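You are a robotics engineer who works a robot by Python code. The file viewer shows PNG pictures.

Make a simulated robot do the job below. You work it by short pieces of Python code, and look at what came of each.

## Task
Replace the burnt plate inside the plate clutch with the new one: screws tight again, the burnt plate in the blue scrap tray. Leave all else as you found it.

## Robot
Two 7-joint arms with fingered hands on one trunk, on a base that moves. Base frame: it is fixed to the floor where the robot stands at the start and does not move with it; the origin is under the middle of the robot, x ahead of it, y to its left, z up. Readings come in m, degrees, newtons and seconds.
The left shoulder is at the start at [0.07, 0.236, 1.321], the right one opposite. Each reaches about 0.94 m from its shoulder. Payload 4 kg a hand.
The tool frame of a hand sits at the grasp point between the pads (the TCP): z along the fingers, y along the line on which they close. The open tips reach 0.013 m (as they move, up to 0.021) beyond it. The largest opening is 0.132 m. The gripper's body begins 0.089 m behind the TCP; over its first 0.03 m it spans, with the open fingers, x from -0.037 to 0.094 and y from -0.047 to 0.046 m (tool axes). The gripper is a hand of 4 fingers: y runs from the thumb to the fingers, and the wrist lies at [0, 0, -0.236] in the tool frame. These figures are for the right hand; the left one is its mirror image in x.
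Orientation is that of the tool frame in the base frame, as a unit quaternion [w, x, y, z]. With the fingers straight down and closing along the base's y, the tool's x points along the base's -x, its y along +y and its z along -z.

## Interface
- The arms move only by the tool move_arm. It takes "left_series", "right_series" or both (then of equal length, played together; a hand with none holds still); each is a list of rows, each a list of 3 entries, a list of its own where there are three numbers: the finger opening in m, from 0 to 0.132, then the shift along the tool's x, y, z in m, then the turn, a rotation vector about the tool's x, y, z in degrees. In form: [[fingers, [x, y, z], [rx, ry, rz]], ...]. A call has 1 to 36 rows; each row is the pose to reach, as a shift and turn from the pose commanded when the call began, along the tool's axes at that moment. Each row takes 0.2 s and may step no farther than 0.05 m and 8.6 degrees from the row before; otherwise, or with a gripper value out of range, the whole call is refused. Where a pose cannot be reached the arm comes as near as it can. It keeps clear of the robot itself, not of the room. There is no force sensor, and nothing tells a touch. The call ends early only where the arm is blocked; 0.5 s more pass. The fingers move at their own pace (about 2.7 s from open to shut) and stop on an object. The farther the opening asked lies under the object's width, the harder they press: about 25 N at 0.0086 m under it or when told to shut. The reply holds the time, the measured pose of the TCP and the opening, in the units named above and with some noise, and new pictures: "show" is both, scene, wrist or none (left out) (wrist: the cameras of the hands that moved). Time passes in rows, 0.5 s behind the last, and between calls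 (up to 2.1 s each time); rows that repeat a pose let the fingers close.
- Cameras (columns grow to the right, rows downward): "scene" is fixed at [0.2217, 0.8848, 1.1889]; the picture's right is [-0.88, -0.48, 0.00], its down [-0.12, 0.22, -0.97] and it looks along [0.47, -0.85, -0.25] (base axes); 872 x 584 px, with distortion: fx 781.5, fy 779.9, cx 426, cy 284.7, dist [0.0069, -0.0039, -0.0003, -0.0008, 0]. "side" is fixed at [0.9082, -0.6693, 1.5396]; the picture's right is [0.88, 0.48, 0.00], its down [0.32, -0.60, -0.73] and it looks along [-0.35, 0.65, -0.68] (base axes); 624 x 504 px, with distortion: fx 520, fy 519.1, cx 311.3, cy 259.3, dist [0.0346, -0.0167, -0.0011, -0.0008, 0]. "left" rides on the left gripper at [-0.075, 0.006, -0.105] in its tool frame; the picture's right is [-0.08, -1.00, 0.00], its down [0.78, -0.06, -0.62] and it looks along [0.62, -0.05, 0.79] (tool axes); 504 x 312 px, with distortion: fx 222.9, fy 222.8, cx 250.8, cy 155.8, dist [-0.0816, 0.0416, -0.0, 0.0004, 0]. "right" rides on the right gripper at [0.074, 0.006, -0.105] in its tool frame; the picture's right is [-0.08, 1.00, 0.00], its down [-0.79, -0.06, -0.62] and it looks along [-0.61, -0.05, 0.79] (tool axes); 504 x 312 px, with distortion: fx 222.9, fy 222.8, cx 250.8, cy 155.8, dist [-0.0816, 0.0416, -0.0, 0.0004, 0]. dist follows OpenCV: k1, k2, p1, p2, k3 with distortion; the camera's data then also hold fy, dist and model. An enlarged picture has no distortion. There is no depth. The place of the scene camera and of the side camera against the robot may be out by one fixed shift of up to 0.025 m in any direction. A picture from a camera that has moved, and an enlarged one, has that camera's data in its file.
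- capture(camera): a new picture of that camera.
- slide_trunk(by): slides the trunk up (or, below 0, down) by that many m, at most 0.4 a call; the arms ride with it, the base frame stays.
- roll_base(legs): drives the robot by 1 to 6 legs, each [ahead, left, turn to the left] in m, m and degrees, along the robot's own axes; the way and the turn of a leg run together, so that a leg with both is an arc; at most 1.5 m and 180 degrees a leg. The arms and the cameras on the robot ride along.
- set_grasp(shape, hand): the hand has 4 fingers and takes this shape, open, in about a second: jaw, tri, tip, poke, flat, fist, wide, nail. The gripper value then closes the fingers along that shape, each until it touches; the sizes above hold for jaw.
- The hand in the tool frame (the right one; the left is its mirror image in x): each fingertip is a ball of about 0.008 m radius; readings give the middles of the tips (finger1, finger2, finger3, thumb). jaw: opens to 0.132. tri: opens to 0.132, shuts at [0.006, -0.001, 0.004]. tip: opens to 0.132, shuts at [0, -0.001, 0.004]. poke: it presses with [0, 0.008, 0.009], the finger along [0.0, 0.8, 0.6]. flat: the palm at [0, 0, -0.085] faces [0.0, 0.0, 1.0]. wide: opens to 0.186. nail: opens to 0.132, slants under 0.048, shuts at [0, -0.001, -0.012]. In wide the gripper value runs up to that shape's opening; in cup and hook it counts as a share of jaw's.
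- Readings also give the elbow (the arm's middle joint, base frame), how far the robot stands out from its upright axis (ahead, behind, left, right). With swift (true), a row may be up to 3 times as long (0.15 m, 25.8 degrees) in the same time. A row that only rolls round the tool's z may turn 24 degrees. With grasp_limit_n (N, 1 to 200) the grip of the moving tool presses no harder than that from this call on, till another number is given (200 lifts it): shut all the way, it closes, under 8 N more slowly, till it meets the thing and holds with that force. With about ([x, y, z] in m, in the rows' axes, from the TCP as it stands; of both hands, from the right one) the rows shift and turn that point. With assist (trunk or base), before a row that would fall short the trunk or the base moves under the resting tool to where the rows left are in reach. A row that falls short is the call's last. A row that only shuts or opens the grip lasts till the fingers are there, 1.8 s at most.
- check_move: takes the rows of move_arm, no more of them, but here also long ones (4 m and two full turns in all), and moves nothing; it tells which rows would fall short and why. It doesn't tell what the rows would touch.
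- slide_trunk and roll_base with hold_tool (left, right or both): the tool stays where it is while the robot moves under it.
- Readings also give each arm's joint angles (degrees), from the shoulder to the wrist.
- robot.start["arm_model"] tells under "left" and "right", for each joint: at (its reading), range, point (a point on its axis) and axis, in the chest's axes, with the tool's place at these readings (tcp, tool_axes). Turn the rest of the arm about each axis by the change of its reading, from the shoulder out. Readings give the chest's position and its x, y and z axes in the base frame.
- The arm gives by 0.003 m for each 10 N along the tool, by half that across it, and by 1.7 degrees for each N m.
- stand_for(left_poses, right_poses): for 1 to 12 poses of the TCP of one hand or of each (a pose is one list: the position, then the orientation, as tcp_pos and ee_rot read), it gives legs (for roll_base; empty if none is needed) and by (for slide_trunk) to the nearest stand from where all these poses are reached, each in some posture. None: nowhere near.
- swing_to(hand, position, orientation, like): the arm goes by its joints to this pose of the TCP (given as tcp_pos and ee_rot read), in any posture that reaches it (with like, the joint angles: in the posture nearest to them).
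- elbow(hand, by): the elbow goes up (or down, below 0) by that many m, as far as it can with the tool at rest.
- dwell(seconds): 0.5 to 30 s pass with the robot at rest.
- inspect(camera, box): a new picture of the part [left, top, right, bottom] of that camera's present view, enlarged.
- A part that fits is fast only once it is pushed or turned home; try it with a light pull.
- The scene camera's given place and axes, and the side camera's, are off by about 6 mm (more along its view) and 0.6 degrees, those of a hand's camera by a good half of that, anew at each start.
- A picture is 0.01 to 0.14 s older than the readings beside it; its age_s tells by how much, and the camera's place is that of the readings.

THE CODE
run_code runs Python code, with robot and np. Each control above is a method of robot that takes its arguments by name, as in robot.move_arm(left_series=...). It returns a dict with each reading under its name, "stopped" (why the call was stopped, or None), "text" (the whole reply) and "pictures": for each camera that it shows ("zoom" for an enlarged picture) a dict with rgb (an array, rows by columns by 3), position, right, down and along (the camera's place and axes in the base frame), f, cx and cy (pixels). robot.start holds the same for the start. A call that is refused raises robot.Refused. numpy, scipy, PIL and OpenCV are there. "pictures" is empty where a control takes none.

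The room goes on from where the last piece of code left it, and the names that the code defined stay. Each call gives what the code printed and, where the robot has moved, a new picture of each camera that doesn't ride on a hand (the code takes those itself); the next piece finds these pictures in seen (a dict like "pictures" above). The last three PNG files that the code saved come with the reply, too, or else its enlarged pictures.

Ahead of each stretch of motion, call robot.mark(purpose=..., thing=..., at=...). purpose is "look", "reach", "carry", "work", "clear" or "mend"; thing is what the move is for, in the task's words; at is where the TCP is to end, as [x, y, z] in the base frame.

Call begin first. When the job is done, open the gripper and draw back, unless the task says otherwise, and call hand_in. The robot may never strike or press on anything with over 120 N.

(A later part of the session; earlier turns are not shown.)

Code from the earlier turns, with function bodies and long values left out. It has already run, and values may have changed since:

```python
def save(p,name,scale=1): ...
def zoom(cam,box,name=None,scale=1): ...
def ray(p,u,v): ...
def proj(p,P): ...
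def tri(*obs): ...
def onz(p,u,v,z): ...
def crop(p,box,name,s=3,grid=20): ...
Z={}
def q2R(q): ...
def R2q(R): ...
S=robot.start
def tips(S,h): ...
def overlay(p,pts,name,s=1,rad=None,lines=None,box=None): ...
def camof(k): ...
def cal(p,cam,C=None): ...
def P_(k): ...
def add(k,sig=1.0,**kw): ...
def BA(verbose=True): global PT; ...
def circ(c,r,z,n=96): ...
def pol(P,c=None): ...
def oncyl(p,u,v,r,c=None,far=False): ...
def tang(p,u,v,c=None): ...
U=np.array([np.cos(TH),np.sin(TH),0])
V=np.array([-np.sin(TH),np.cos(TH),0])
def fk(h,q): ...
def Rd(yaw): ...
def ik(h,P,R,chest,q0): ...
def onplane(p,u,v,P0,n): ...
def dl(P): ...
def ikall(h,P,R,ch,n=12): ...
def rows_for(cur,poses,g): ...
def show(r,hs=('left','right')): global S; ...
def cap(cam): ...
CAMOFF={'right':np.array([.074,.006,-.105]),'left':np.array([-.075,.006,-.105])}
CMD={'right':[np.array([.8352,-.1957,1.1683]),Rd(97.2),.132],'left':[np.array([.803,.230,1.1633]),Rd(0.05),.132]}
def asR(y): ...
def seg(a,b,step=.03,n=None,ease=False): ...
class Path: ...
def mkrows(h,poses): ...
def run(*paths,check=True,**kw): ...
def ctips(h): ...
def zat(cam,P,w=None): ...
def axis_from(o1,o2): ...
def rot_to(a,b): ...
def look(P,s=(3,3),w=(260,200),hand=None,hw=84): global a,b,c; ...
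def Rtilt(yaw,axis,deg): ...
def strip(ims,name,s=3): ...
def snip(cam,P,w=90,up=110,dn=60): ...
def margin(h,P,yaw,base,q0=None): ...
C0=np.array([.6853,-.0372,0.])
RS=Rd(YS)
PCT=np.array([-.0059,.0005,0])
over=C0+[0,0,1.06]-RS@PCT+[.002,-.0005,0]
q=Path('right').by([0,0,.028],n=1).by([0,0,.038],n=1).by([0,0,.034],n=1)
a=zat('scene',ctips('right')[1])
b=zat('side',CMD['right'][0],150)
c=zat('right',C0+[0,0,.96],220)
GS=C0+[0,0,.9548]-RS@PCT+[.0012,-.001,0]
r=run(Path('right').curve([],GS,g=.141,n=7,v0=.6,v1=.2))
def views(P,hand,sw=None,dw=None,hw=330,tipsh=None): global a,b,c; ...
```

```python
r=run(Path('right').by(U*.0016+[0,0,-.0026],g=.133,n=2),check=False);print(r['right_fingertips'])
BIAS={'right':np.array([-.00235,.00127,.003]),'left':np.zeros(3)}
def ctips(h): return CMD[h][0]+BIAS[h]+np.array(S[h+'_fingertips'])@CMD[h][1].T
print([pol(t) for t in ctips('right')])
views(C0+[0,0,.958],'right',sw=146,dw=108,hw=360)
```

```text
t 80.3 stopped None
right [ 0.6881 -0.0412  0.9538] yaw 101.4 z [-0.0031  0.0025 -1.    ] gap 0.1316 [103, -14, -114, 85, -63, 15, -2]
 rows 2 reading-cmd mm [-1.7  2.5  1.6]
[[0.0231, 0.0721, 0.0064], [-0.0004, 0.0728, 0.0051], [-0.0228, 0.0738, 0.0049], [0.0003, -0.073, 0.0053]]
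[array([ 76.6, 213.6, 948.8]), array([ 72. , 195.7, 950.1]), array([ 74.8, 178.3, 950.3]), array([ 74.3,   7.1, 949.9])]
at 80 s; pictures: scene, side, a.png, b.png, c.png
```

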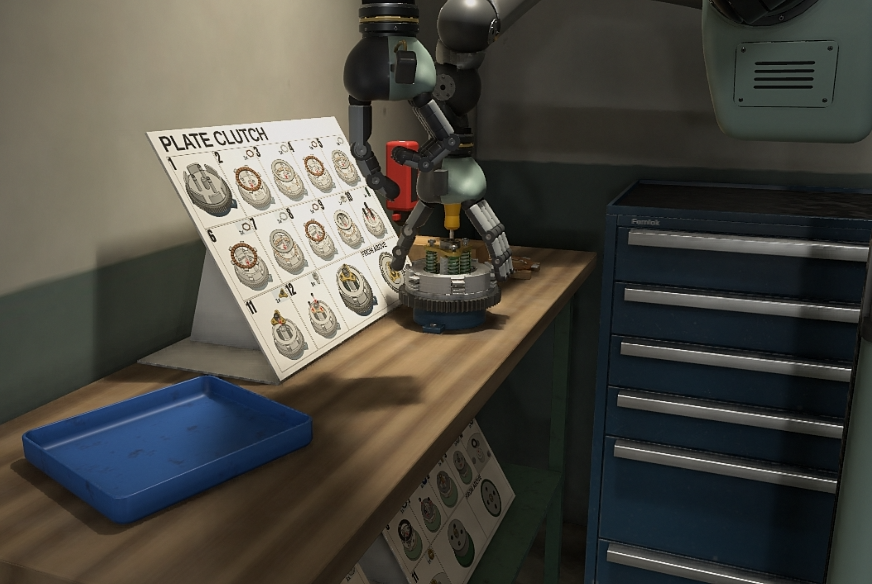

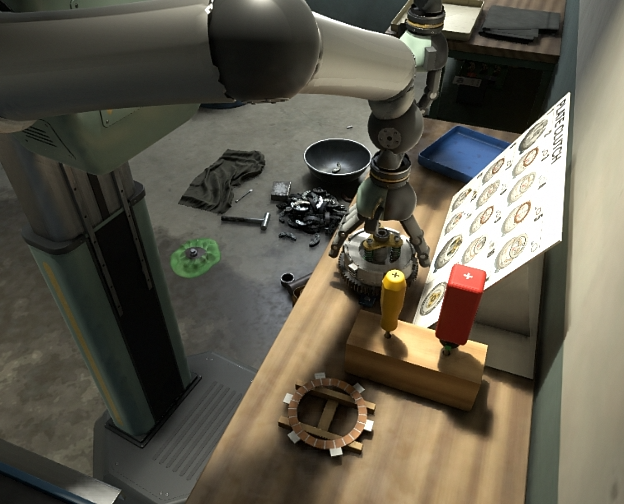

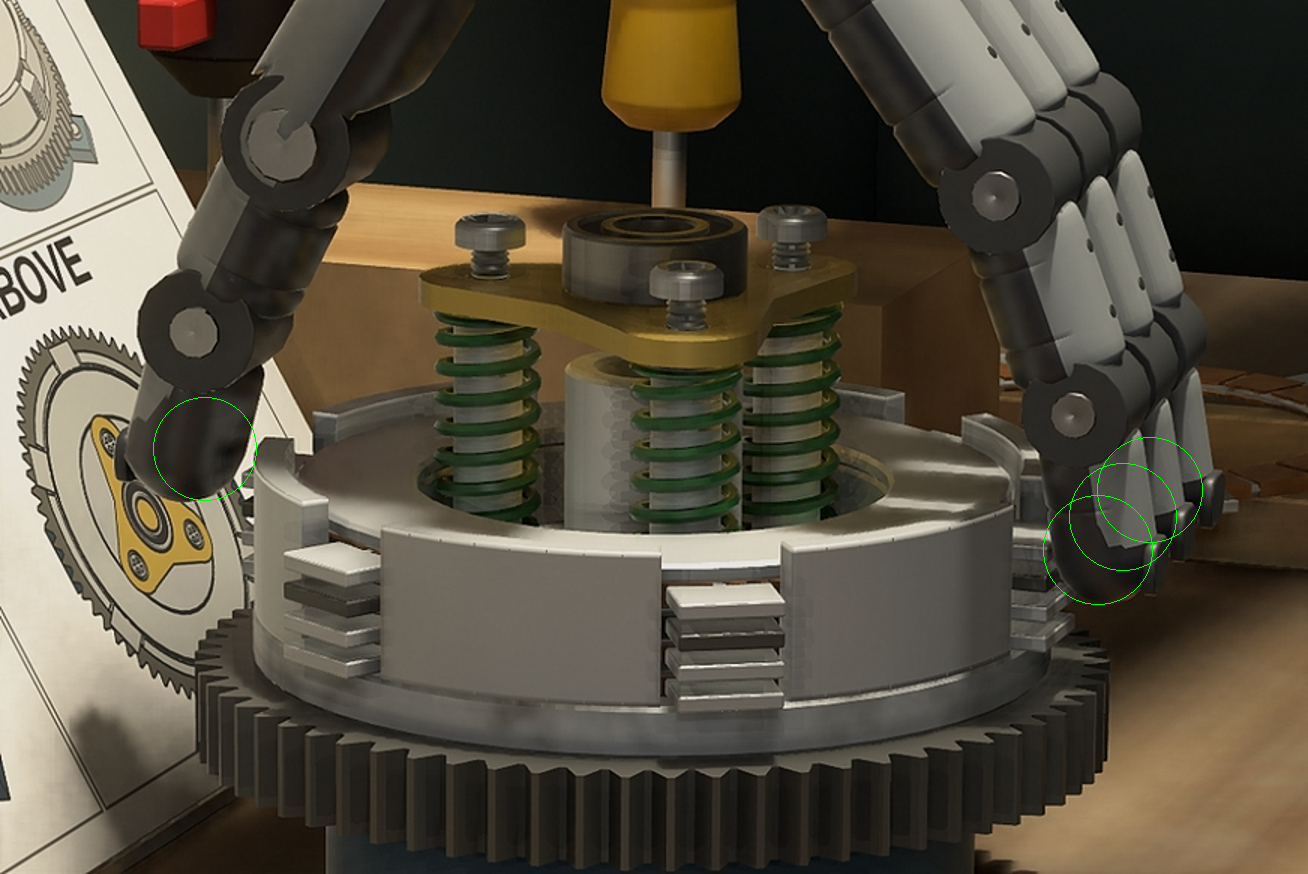

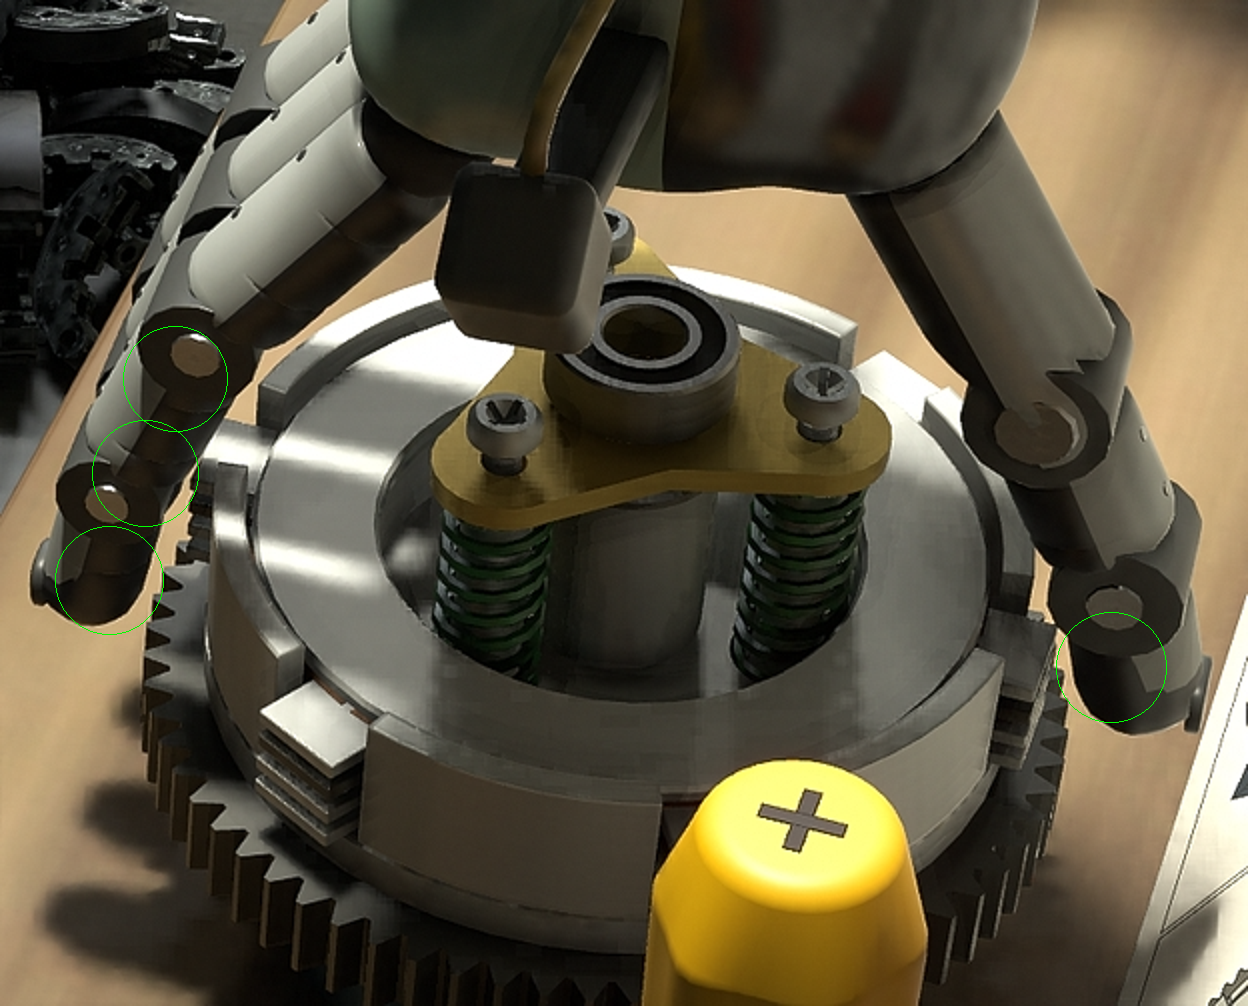

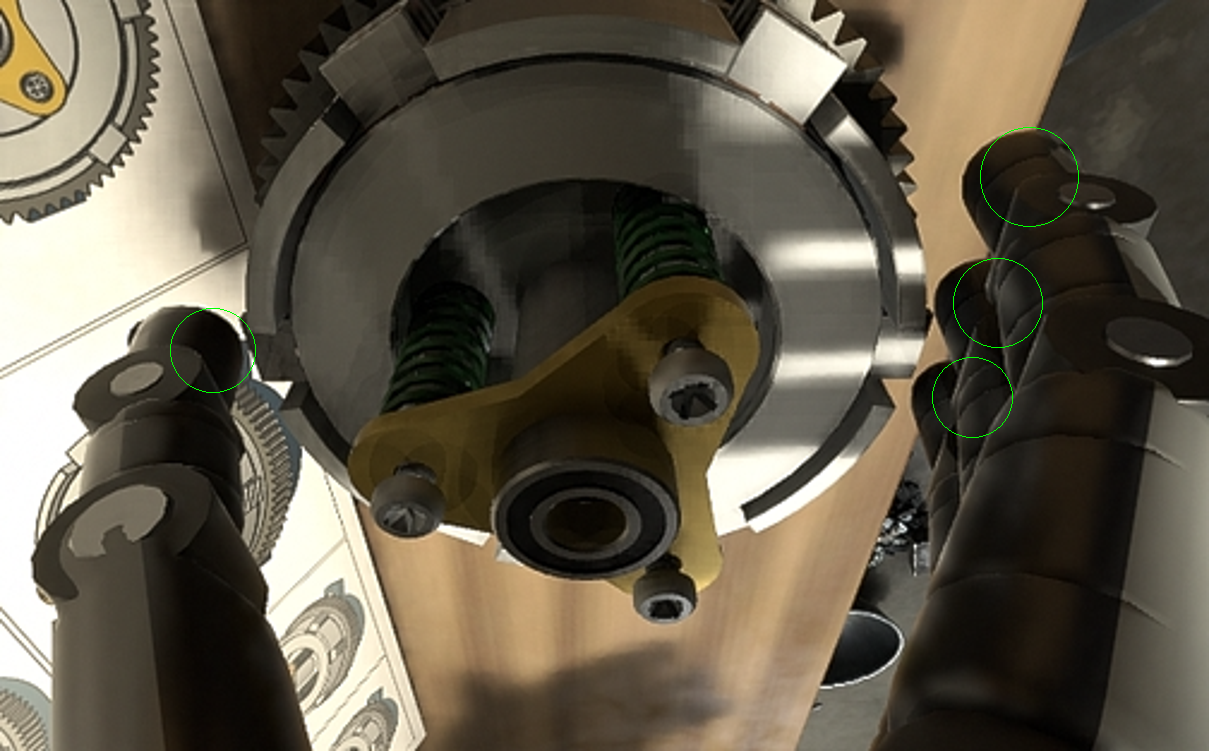

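```python
th,e=tri((a,186/1.5,443/1.5),(b,1135/2,672/2));print(pol(th),e)
f3=onplane(a,1107/1.5,548/1.5,C0+V*.0115,V);f1=onplane(b,94/2,574/2,C0-V*.0345,V);print(pol(f3),pol(f1))
REF={}
def ref(name,P=None):
    P=C0+[0,0,.965] if P is None else P
    REF[name]=dict(a=zat('scene',P),b=zat('side',P),cmd=CMD['right'][0].copy());return REF[name]
_=ref('before')
```

```text
[ 77.8   6.7 950.4] [0.00014846112687729249, 0.00014846112687735537]
[ 76.2 178.5 950.7] [ 78.7 213.1 949.6]
at 80 s; pictures: 232_zoom.png, 233_zoom.png
```

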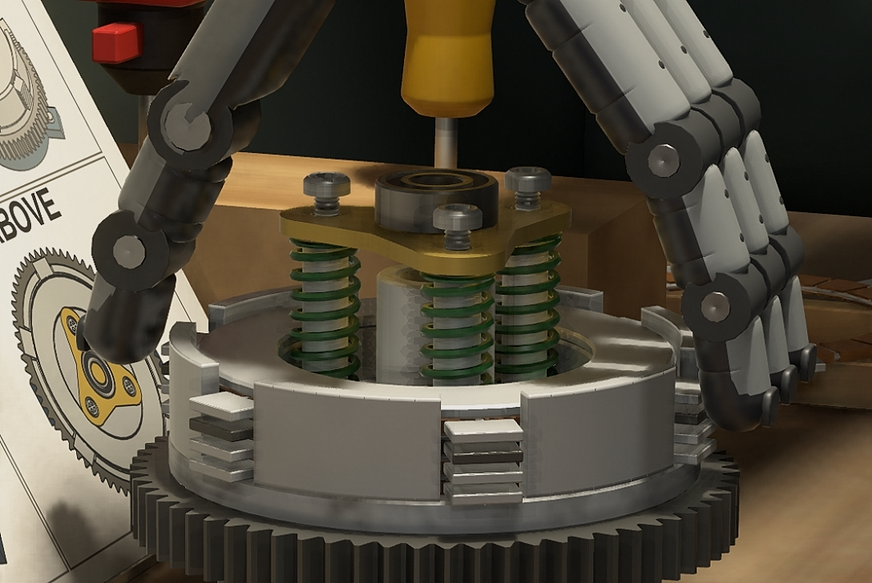

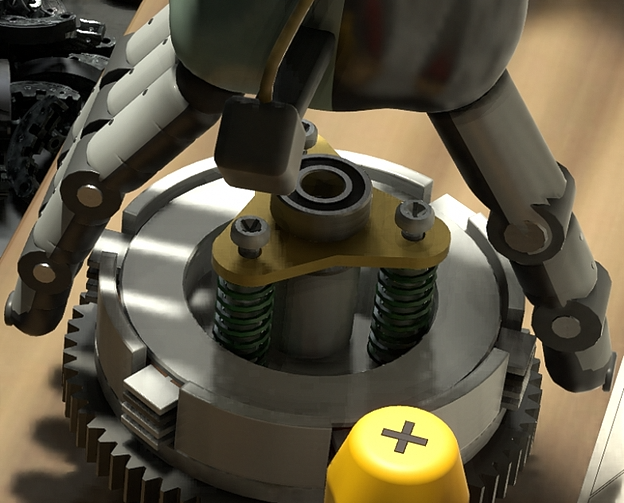

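```python
r=run(Path('right').grip(.123,2),check=False);print(r['right_fingertips'])
g0=ref('grip');GRIP0=CMD['right'][0].copy()
robot.mark(purpose='carry',thing='top friction plate with pressure plate, springs, lifter and screws',at=(GRIP0+[0,0,.06]).tolist())
r=run(Path('right').by([0,0,.004],n=2),check=False);print(r['right_fingertips'])
g1=ref('up4')
save(g0['a'],'a.png',1.4);save(g1['a'],'b.png',1.4);save(g1['b'],'c.png',1.8)
```

```text
t 81.8 stopped None
right [ 0.6871 -0.0406  0.96  ] yaw 101.6 z [ 0.0107  0.0068 -0.9999] gap 0.1172 [103, -13, -114, 86, -63, 14, -2]
 rows 2 reading-cmd mm [-2.7  3.1  7.8]
[[0.0231, 0.0632, 0.0065], [-0.0001, 0.0668, 0.0057], [-0.0235, 0.0644, 0.0068], [-0.0005, -0.061, 0.006]]
t 82.8 stopped None
right [ 0.6872 -0.0424  0.9583] yaw 101.4 z [-0.0006  0.0056 -1.    ] gap 0.1166 [103, -13, -114, 85, -64, 15, -2]
 rows 2 reading-cmd mm [-2.6  1.3  2.1]
[[0.0238, 0.065, 0.0053], [-0.0003, 0.0673, 0.0046], [-0.0232, 0.0658, 0.0051], [-0.001, -0.0681, 0.0039]]
at 83 s; pictures: scene, side, a.png, b.png, c.png
```

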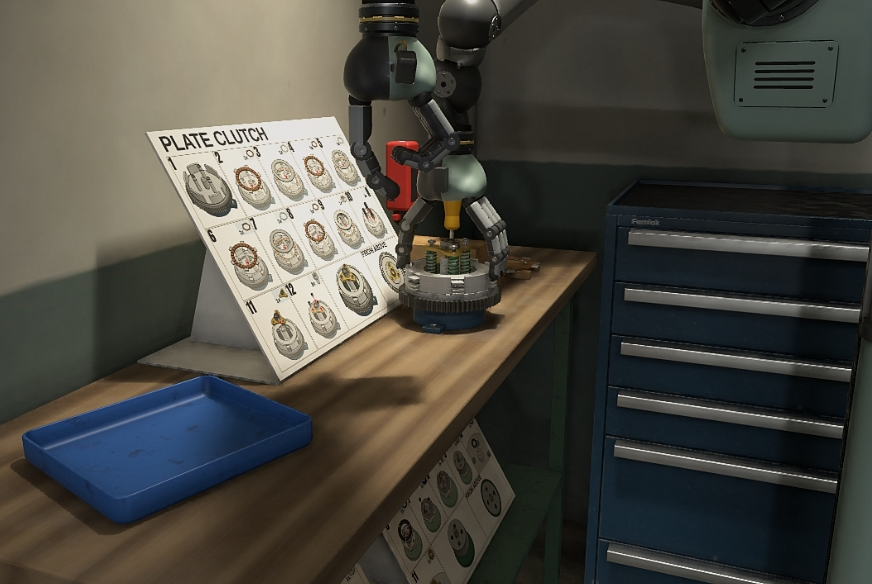

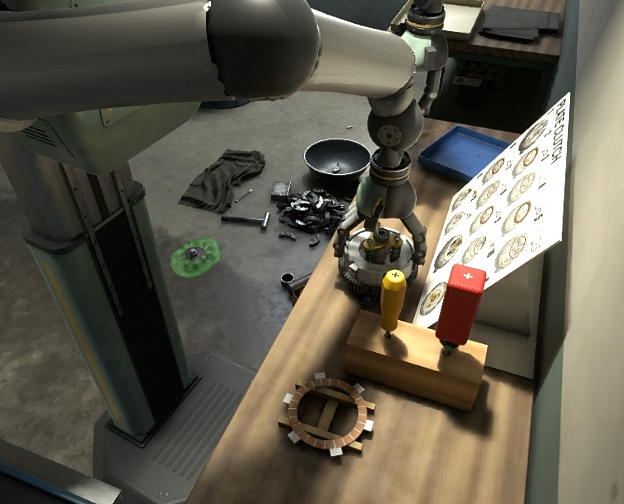

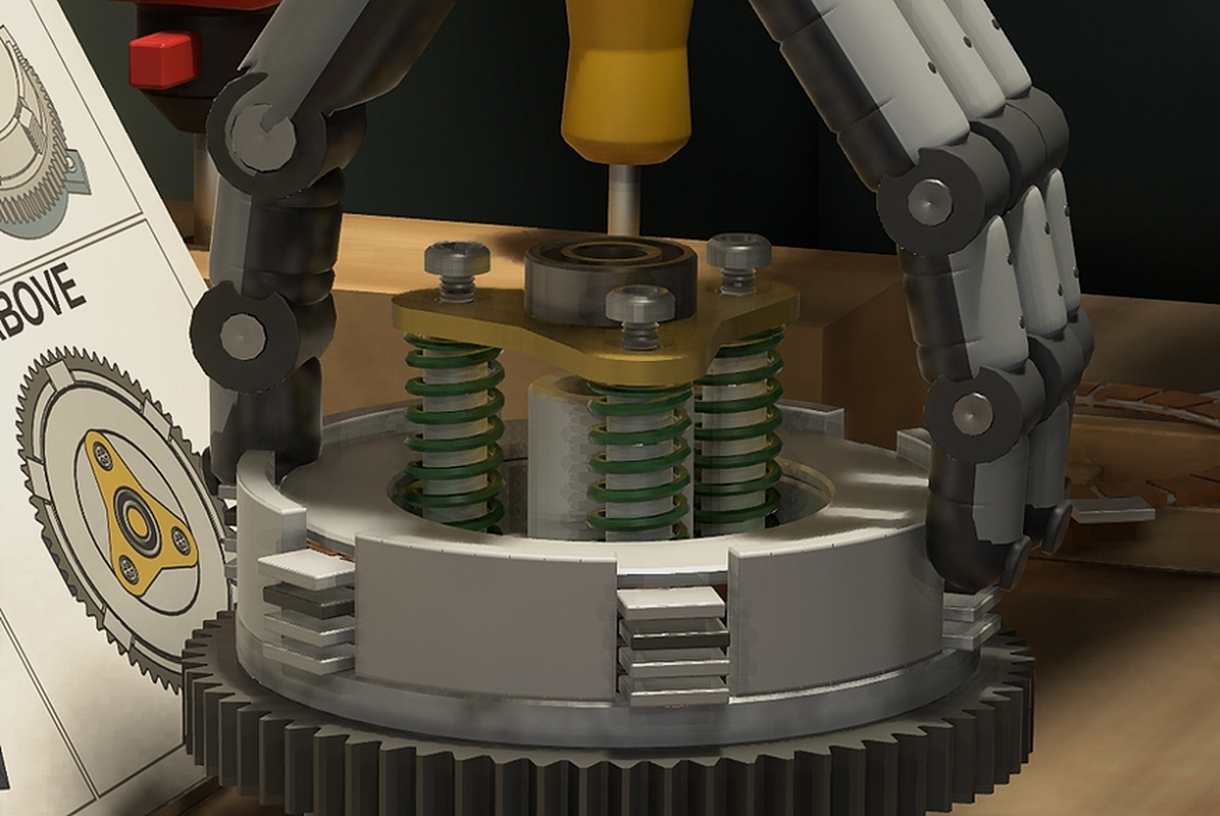

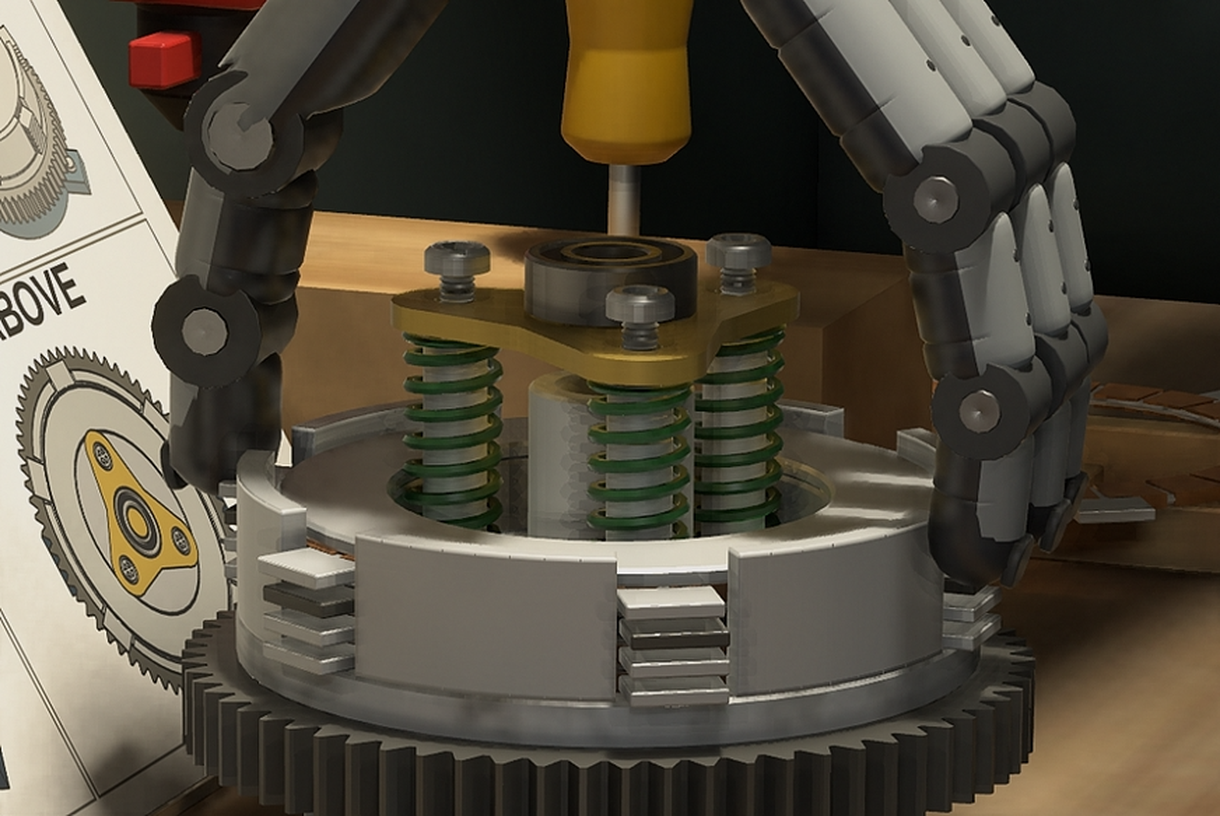

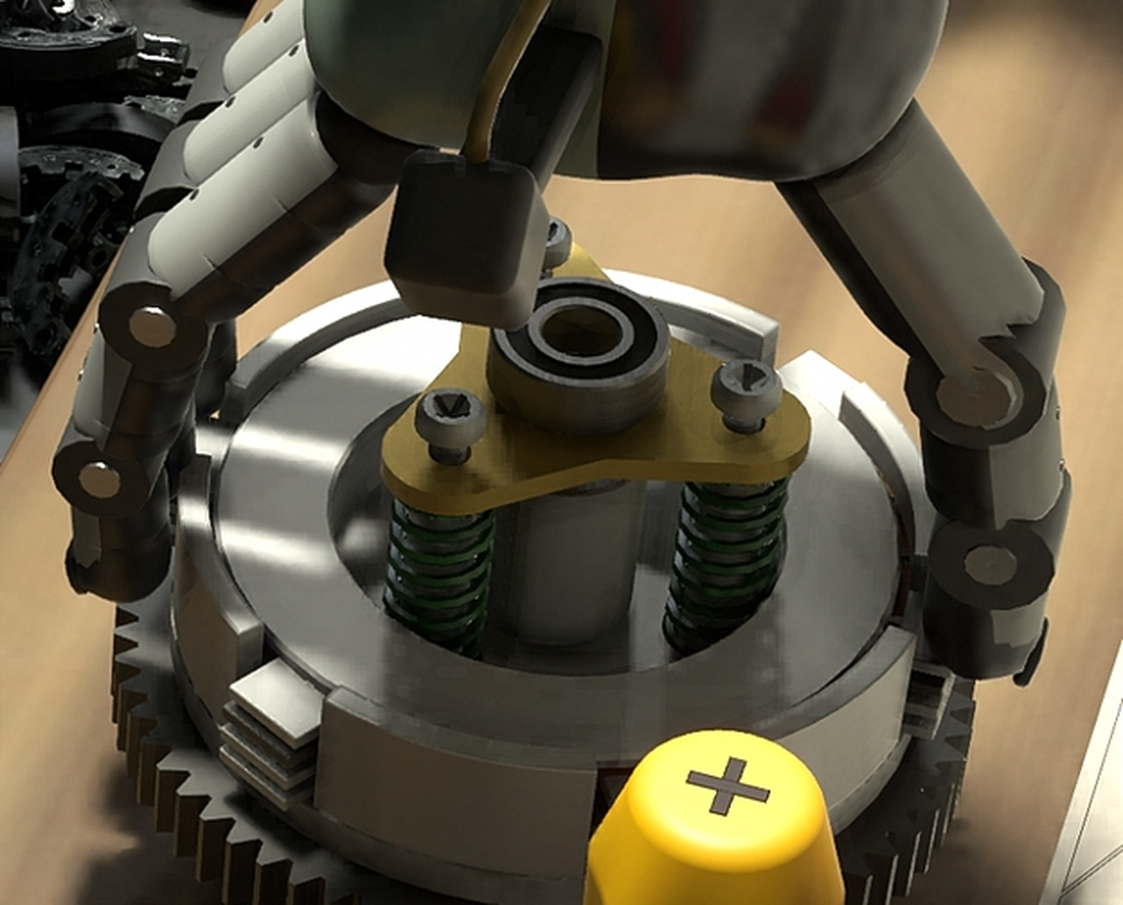

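```python
robot.mark(purpose='mend',thing='top friction plate (grip slid off its tabs)',at=(GRIP0+[0,0,-.002]).tolist())
r=run(Path('right').grip(.136,1).to(GRIP0+[0,0,-.002],n=2),check=False);print(r['right_fingertips'])
g0=ref('open2')
r=run(Path('right').grip(.128,1),check=False,grasp_limit_n=5);print(r['right_fingertips'])
g1=ref('touch')
save(g0['a'],'a.png',1.4);save(g1['a'],'b.png',1.4);save(g1['b'],'c.png',1.8)
```

```text
t 84.4 stopped None
right [ 0.6864 -0.0415  0.9525] yaw 101.4 z [-0.0006  0.0056 -1.    ] gap 0.1339 [103, -14, -114, 85, -63, 14, -2]
 rows 3 reading-cmd mm [-3.4  2.2  2.3]
[[0.0233, 0.0759, 0.0034], [-0.0003, 0.0763, 0.0037], [-0.0221, 0.076, 0.0037], [0.0001, -0.078, 0.0026]]
t 85.5 stopped None
right [ 0.6866 -0.0415  0.9527] yaw 101.4 z [-0.0006  0.0056 -1.    ] gap 0.1297 [103, -14, -114, 85, -63, 14, -2]
 rows 1 reading-cmd mm [-3.2  2.2  2.5]
[[0.0237, 0.071, 0.0054], [-0.0001, 0.0716, 0.0057], [-0.0221, 0.0716, 0.0062], [-0.0003, -0.073, 0.0047]]
at 85 s; pictures: scene, side, a.png, b.png, c.png
```

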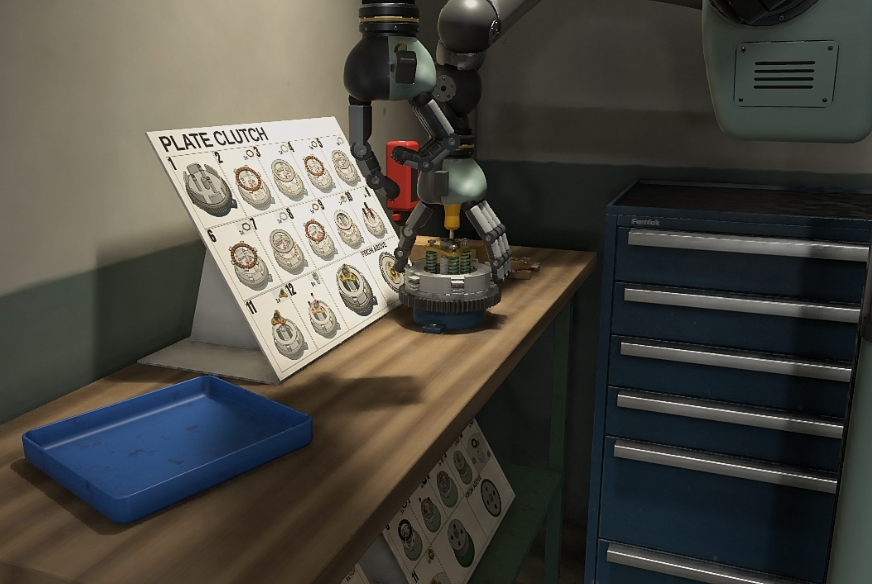

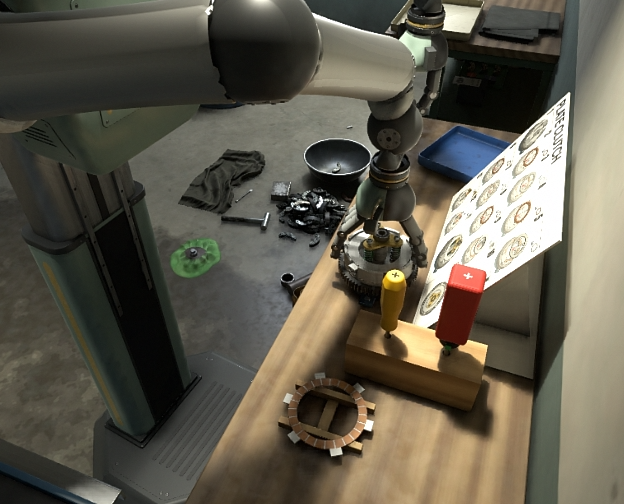

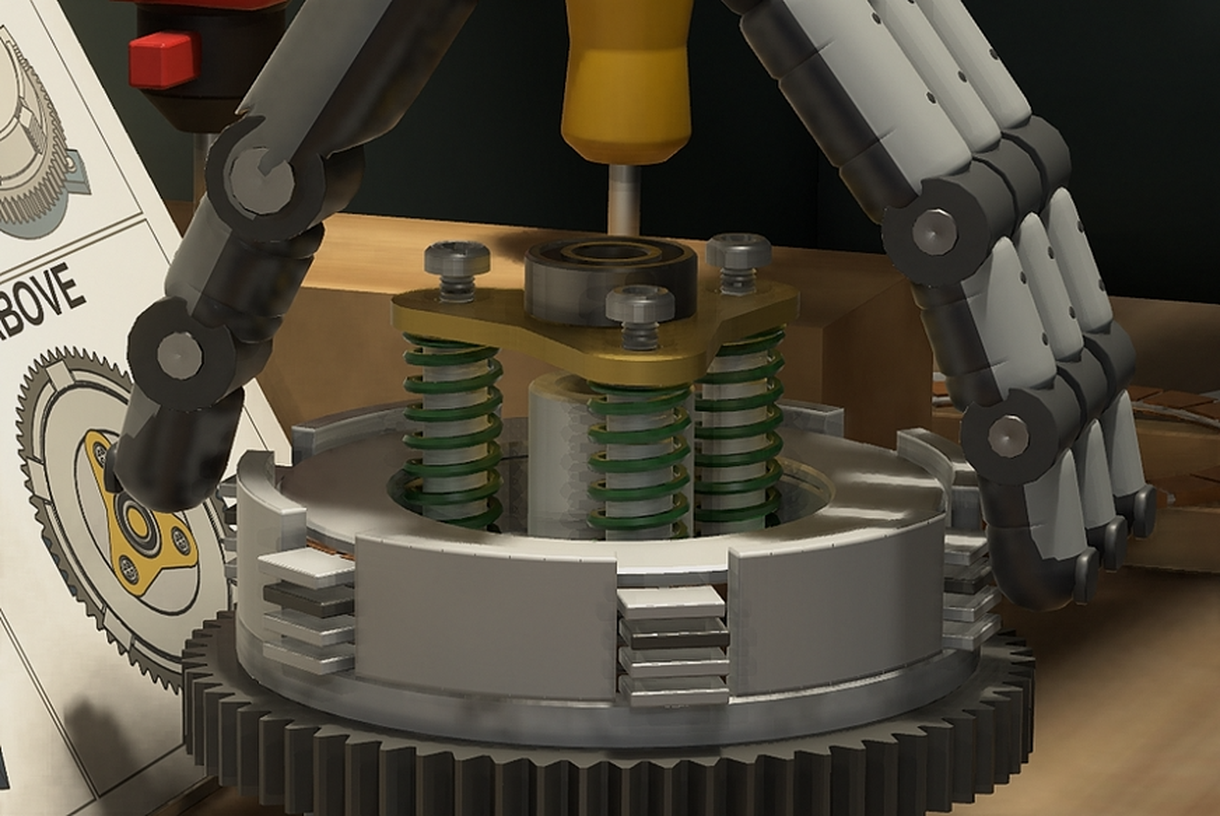

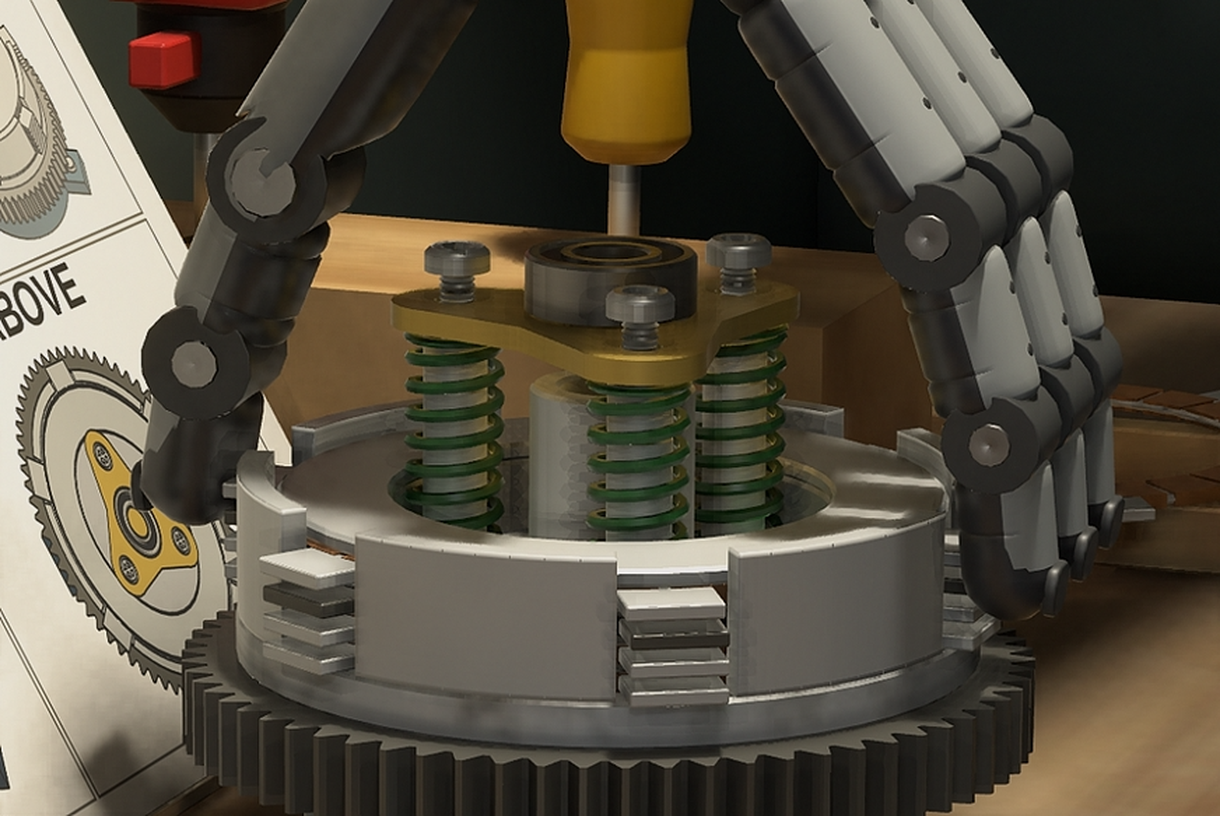

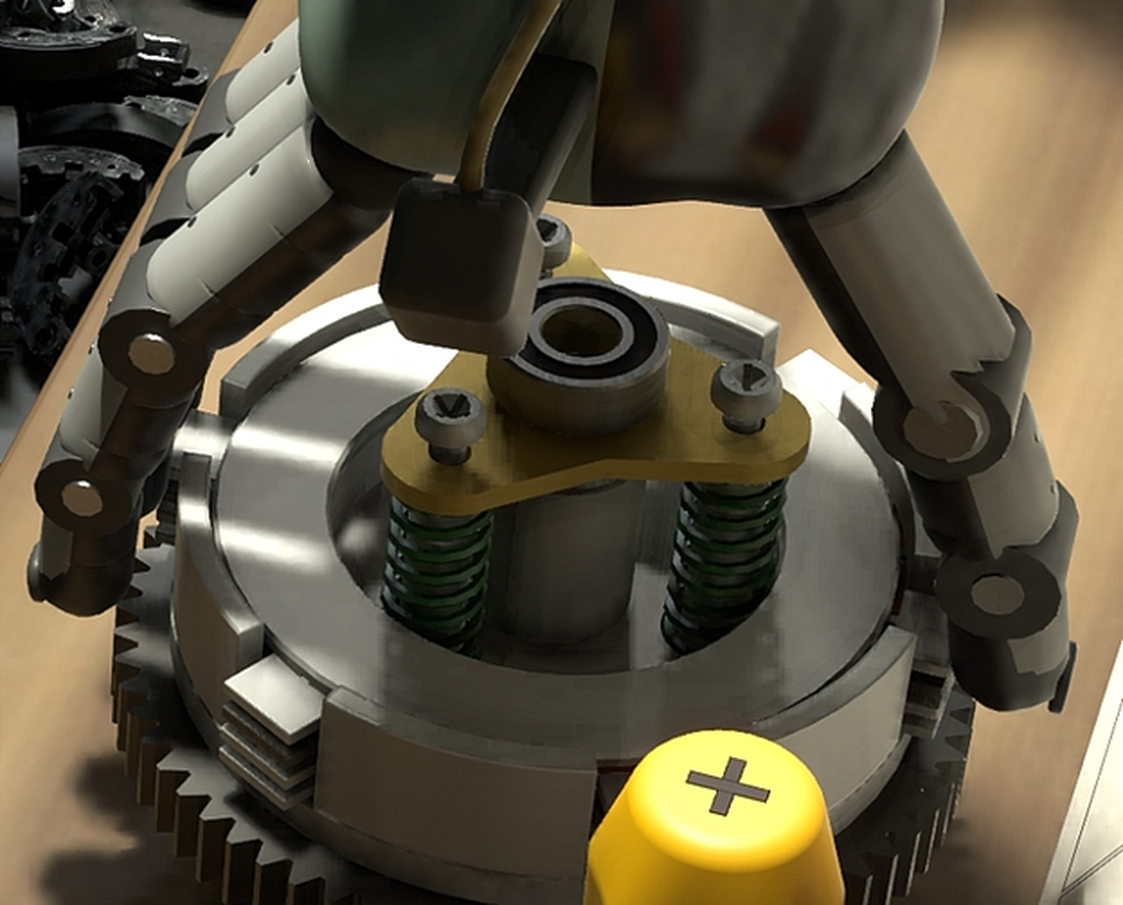

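```python
r=run(Path('right').grip(.124,1),check=False,grasp_limit_n=6);print(r['right_fingertips'])
g0=ref('grip');GRIP0=CMD['right'][0].copy()
ok=r['right_tcp_pos'][2]-GRIP0[2]<.0045
if ok:
    robot.mark(purpose='carry',thing='top friction plate with pressure plate, springs, lifter and screws',at=(GRIP0+[0,0,.06]).tolist())
    r=run(Path('right').by([0,0,.004],n=2),check=False);print(r['right_fingertips'])
g1=ref('up4')
save(g0['a'],'a.png',1.4);save(g1['a'],'b.png',1.4);save(g1['b'],'c.png',1.8)
```

```text
t 86.0 stopped None
right [ 0.688  -0.0406  0.9525] yaw 101.4 z [-0.0006  0.0056 -1.    ] gap 0.1286 [103, -14, -114, 85, -63, 14, -2]
 rows 1 reading-cmd mm [-1.8  3.1  2.3]
[[0.0232, 0.0684, 0.0065], [0.0004, 0.0698, 0.0064], [-0.023, 0.0706, 0.0067], [0.0, -0.0698, 0.0045]]
t 87.0 stopped None
right [ 0.6873 -0.0422  0.9566] yaw 101.6 z [-0.0006  0.0056 -1.    ] gap 0.1233 [103, -13, -114, 85, -64, 15, -2]
 rows 2 reading-cmd mm [-2.5  1.5  2.4]
[[0.0229, 0.0657, 0.0075], [0.0001, 0.0659, 0.0059], [-0.0234, 0.0682, 0.0063], [0.0002, -0.0684, 0.0053]]
at 87 s; pictures: scene, side, a.png, b.png, c.png
```

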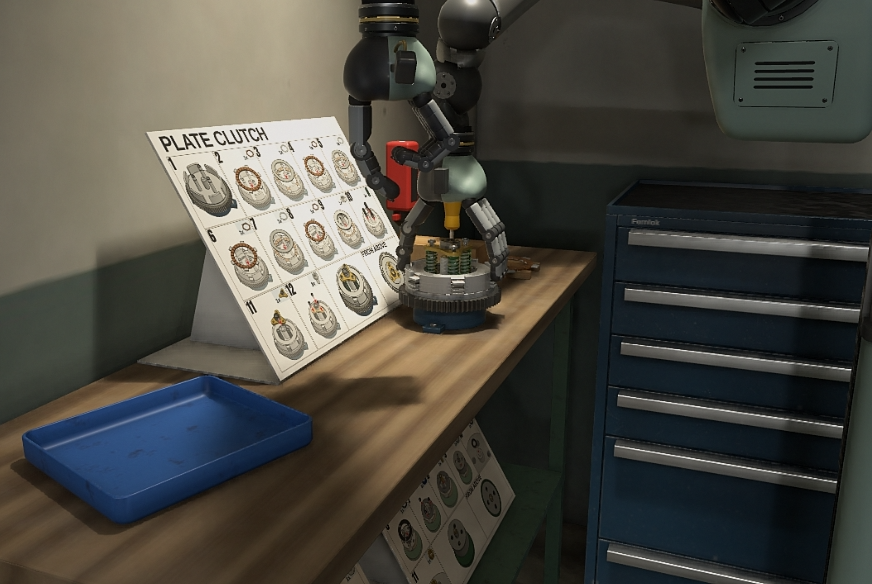

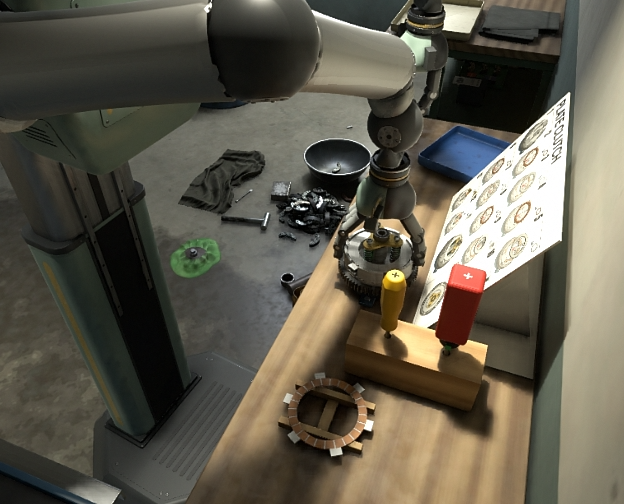

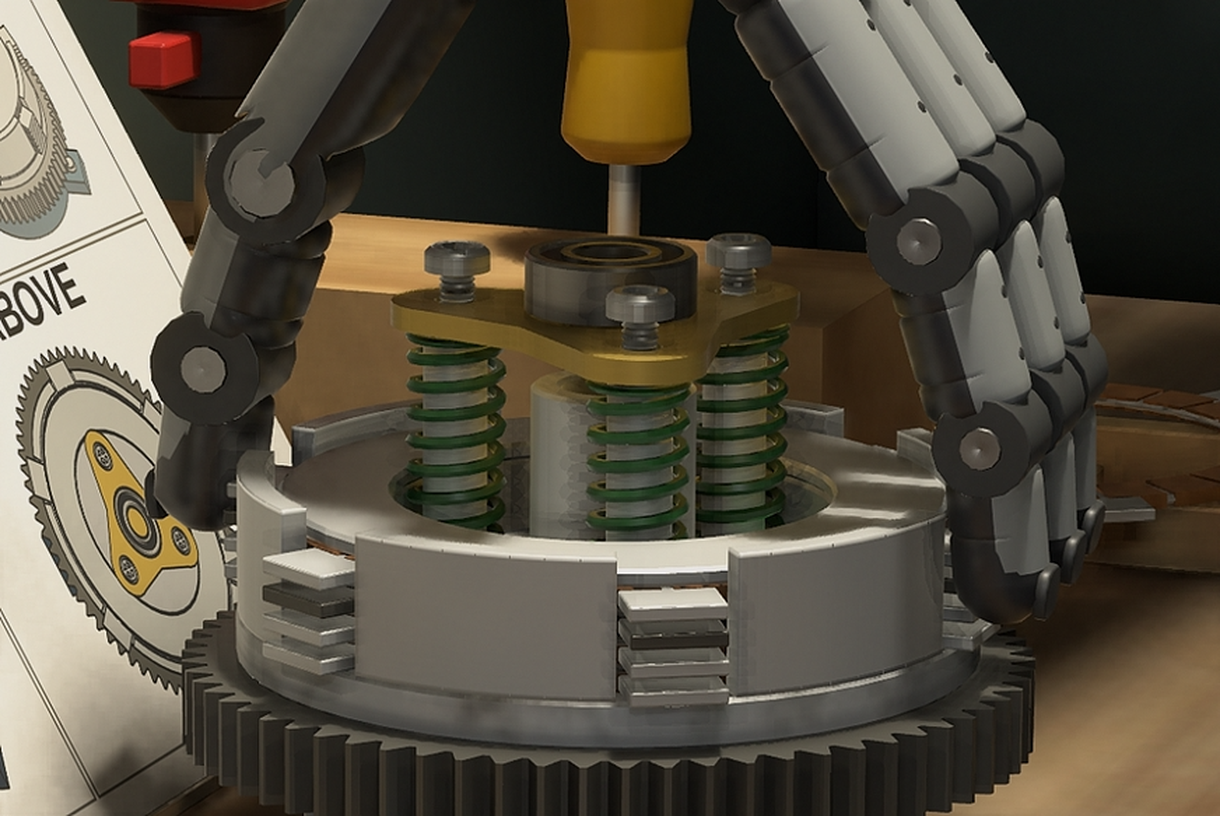

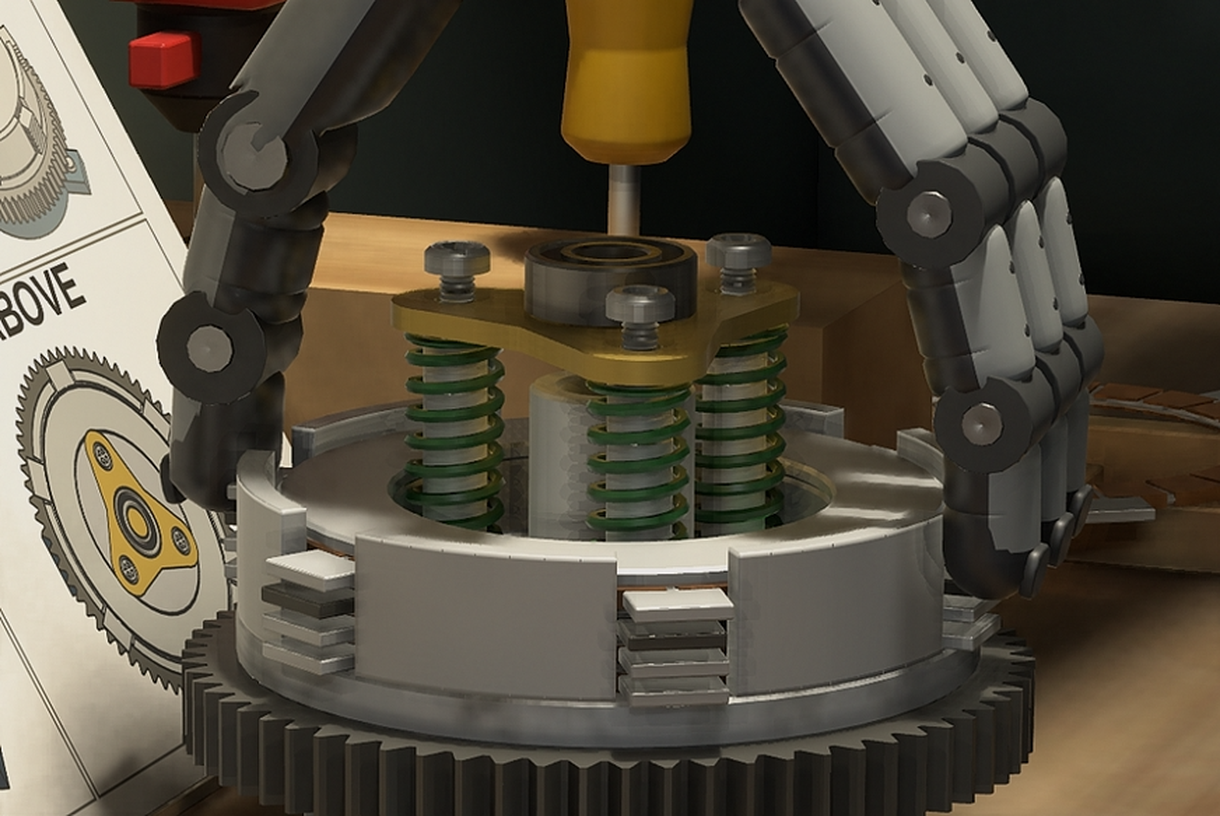

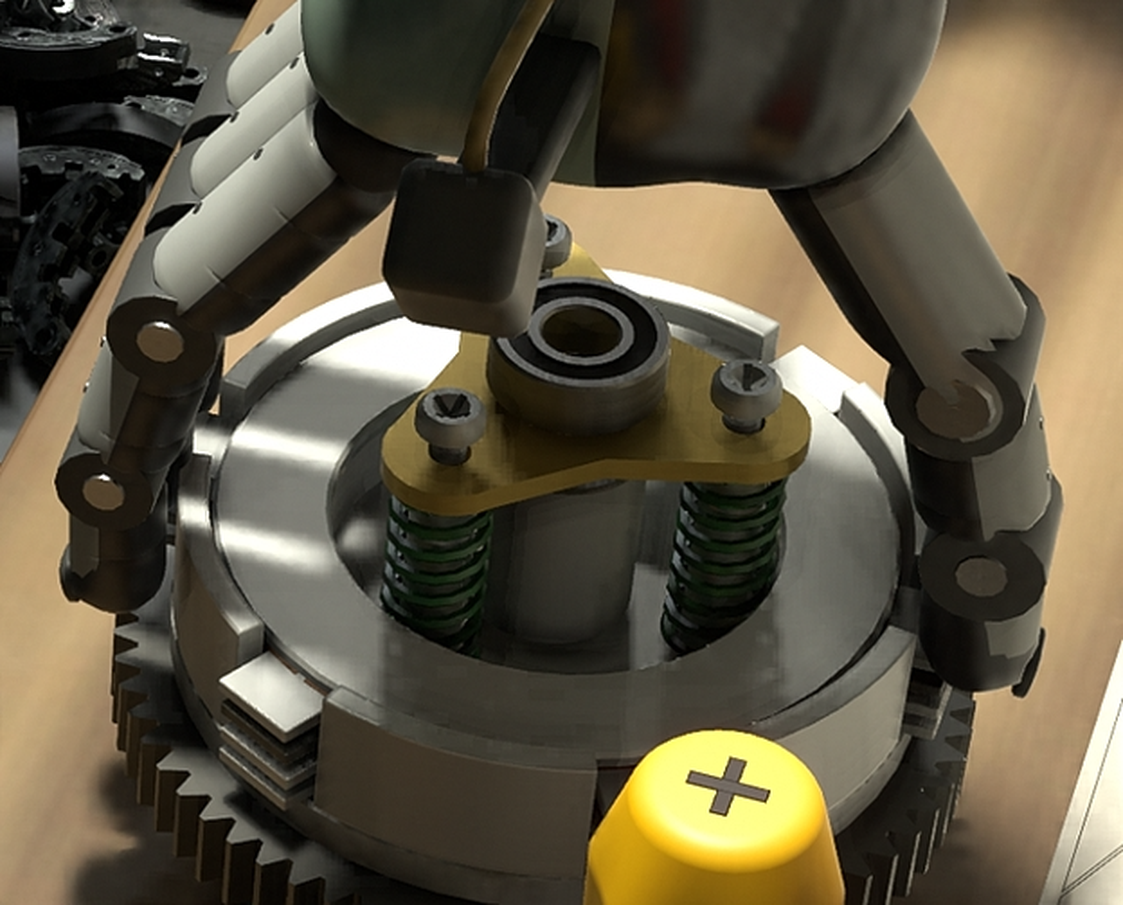

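```python
LG=C0+U*.00675+[0,0,.9788+.005]-BIAS['right']
robot.mark(purpose='reach',thing='lifter plate with its screws',at=LG.tolist())
r=run(Path('right').grip(.137,1),check=False,grasp_limit_n=25)
p=Path('right').by([0,0,.018],n=1).to(LG,y=97.15,g=.072,n=2).grip(.072,1)
p.p[1][2]=.072
r=run(p,check=False);print(r['right_fingertips'],[pol(t) for t in ctips('right')])
views(C0+[0,0,.975],'right',sw=146,dw=104,hw=330)
```

```text
t 88.6 stopped None
right [ 0.6875 -0.0427  0.9564] yaw 101.4 z [-0.0006  0.0056 -1.    ] gap 0.1329 [103, -13, -114, 85, -64, 15, -2]
 rows 1 reading-cmd mm [-2.3  1.   2.2]
t 89.9 stopped None
right [ 0.6912 -0.0356  0.9842] yaw 97.2 z [-0.0017  0.0041 -1.    ] gap 0.0922 [105, -14, -112, 84, -66, 17, 1]
 rows 4 reading-cmd mm [-3.1  2.   3.4]
[[0.0224, 0.0488, 0.0052], [0.0003, 0.0479, 0.0052], [-0.022, 0.0497, 0.005], [-0.0004, -0.0564, 0.0045]] [array([ 47.6, 215.2, 978.6]), array([ 41.2, 187.6, 978.6]), array([ 48.3, 160. , 978.8]), array([ 63.2,   7.5, 979.3])]
at 90 s; pictures: scene, side, a.png, b.png, c.png
```

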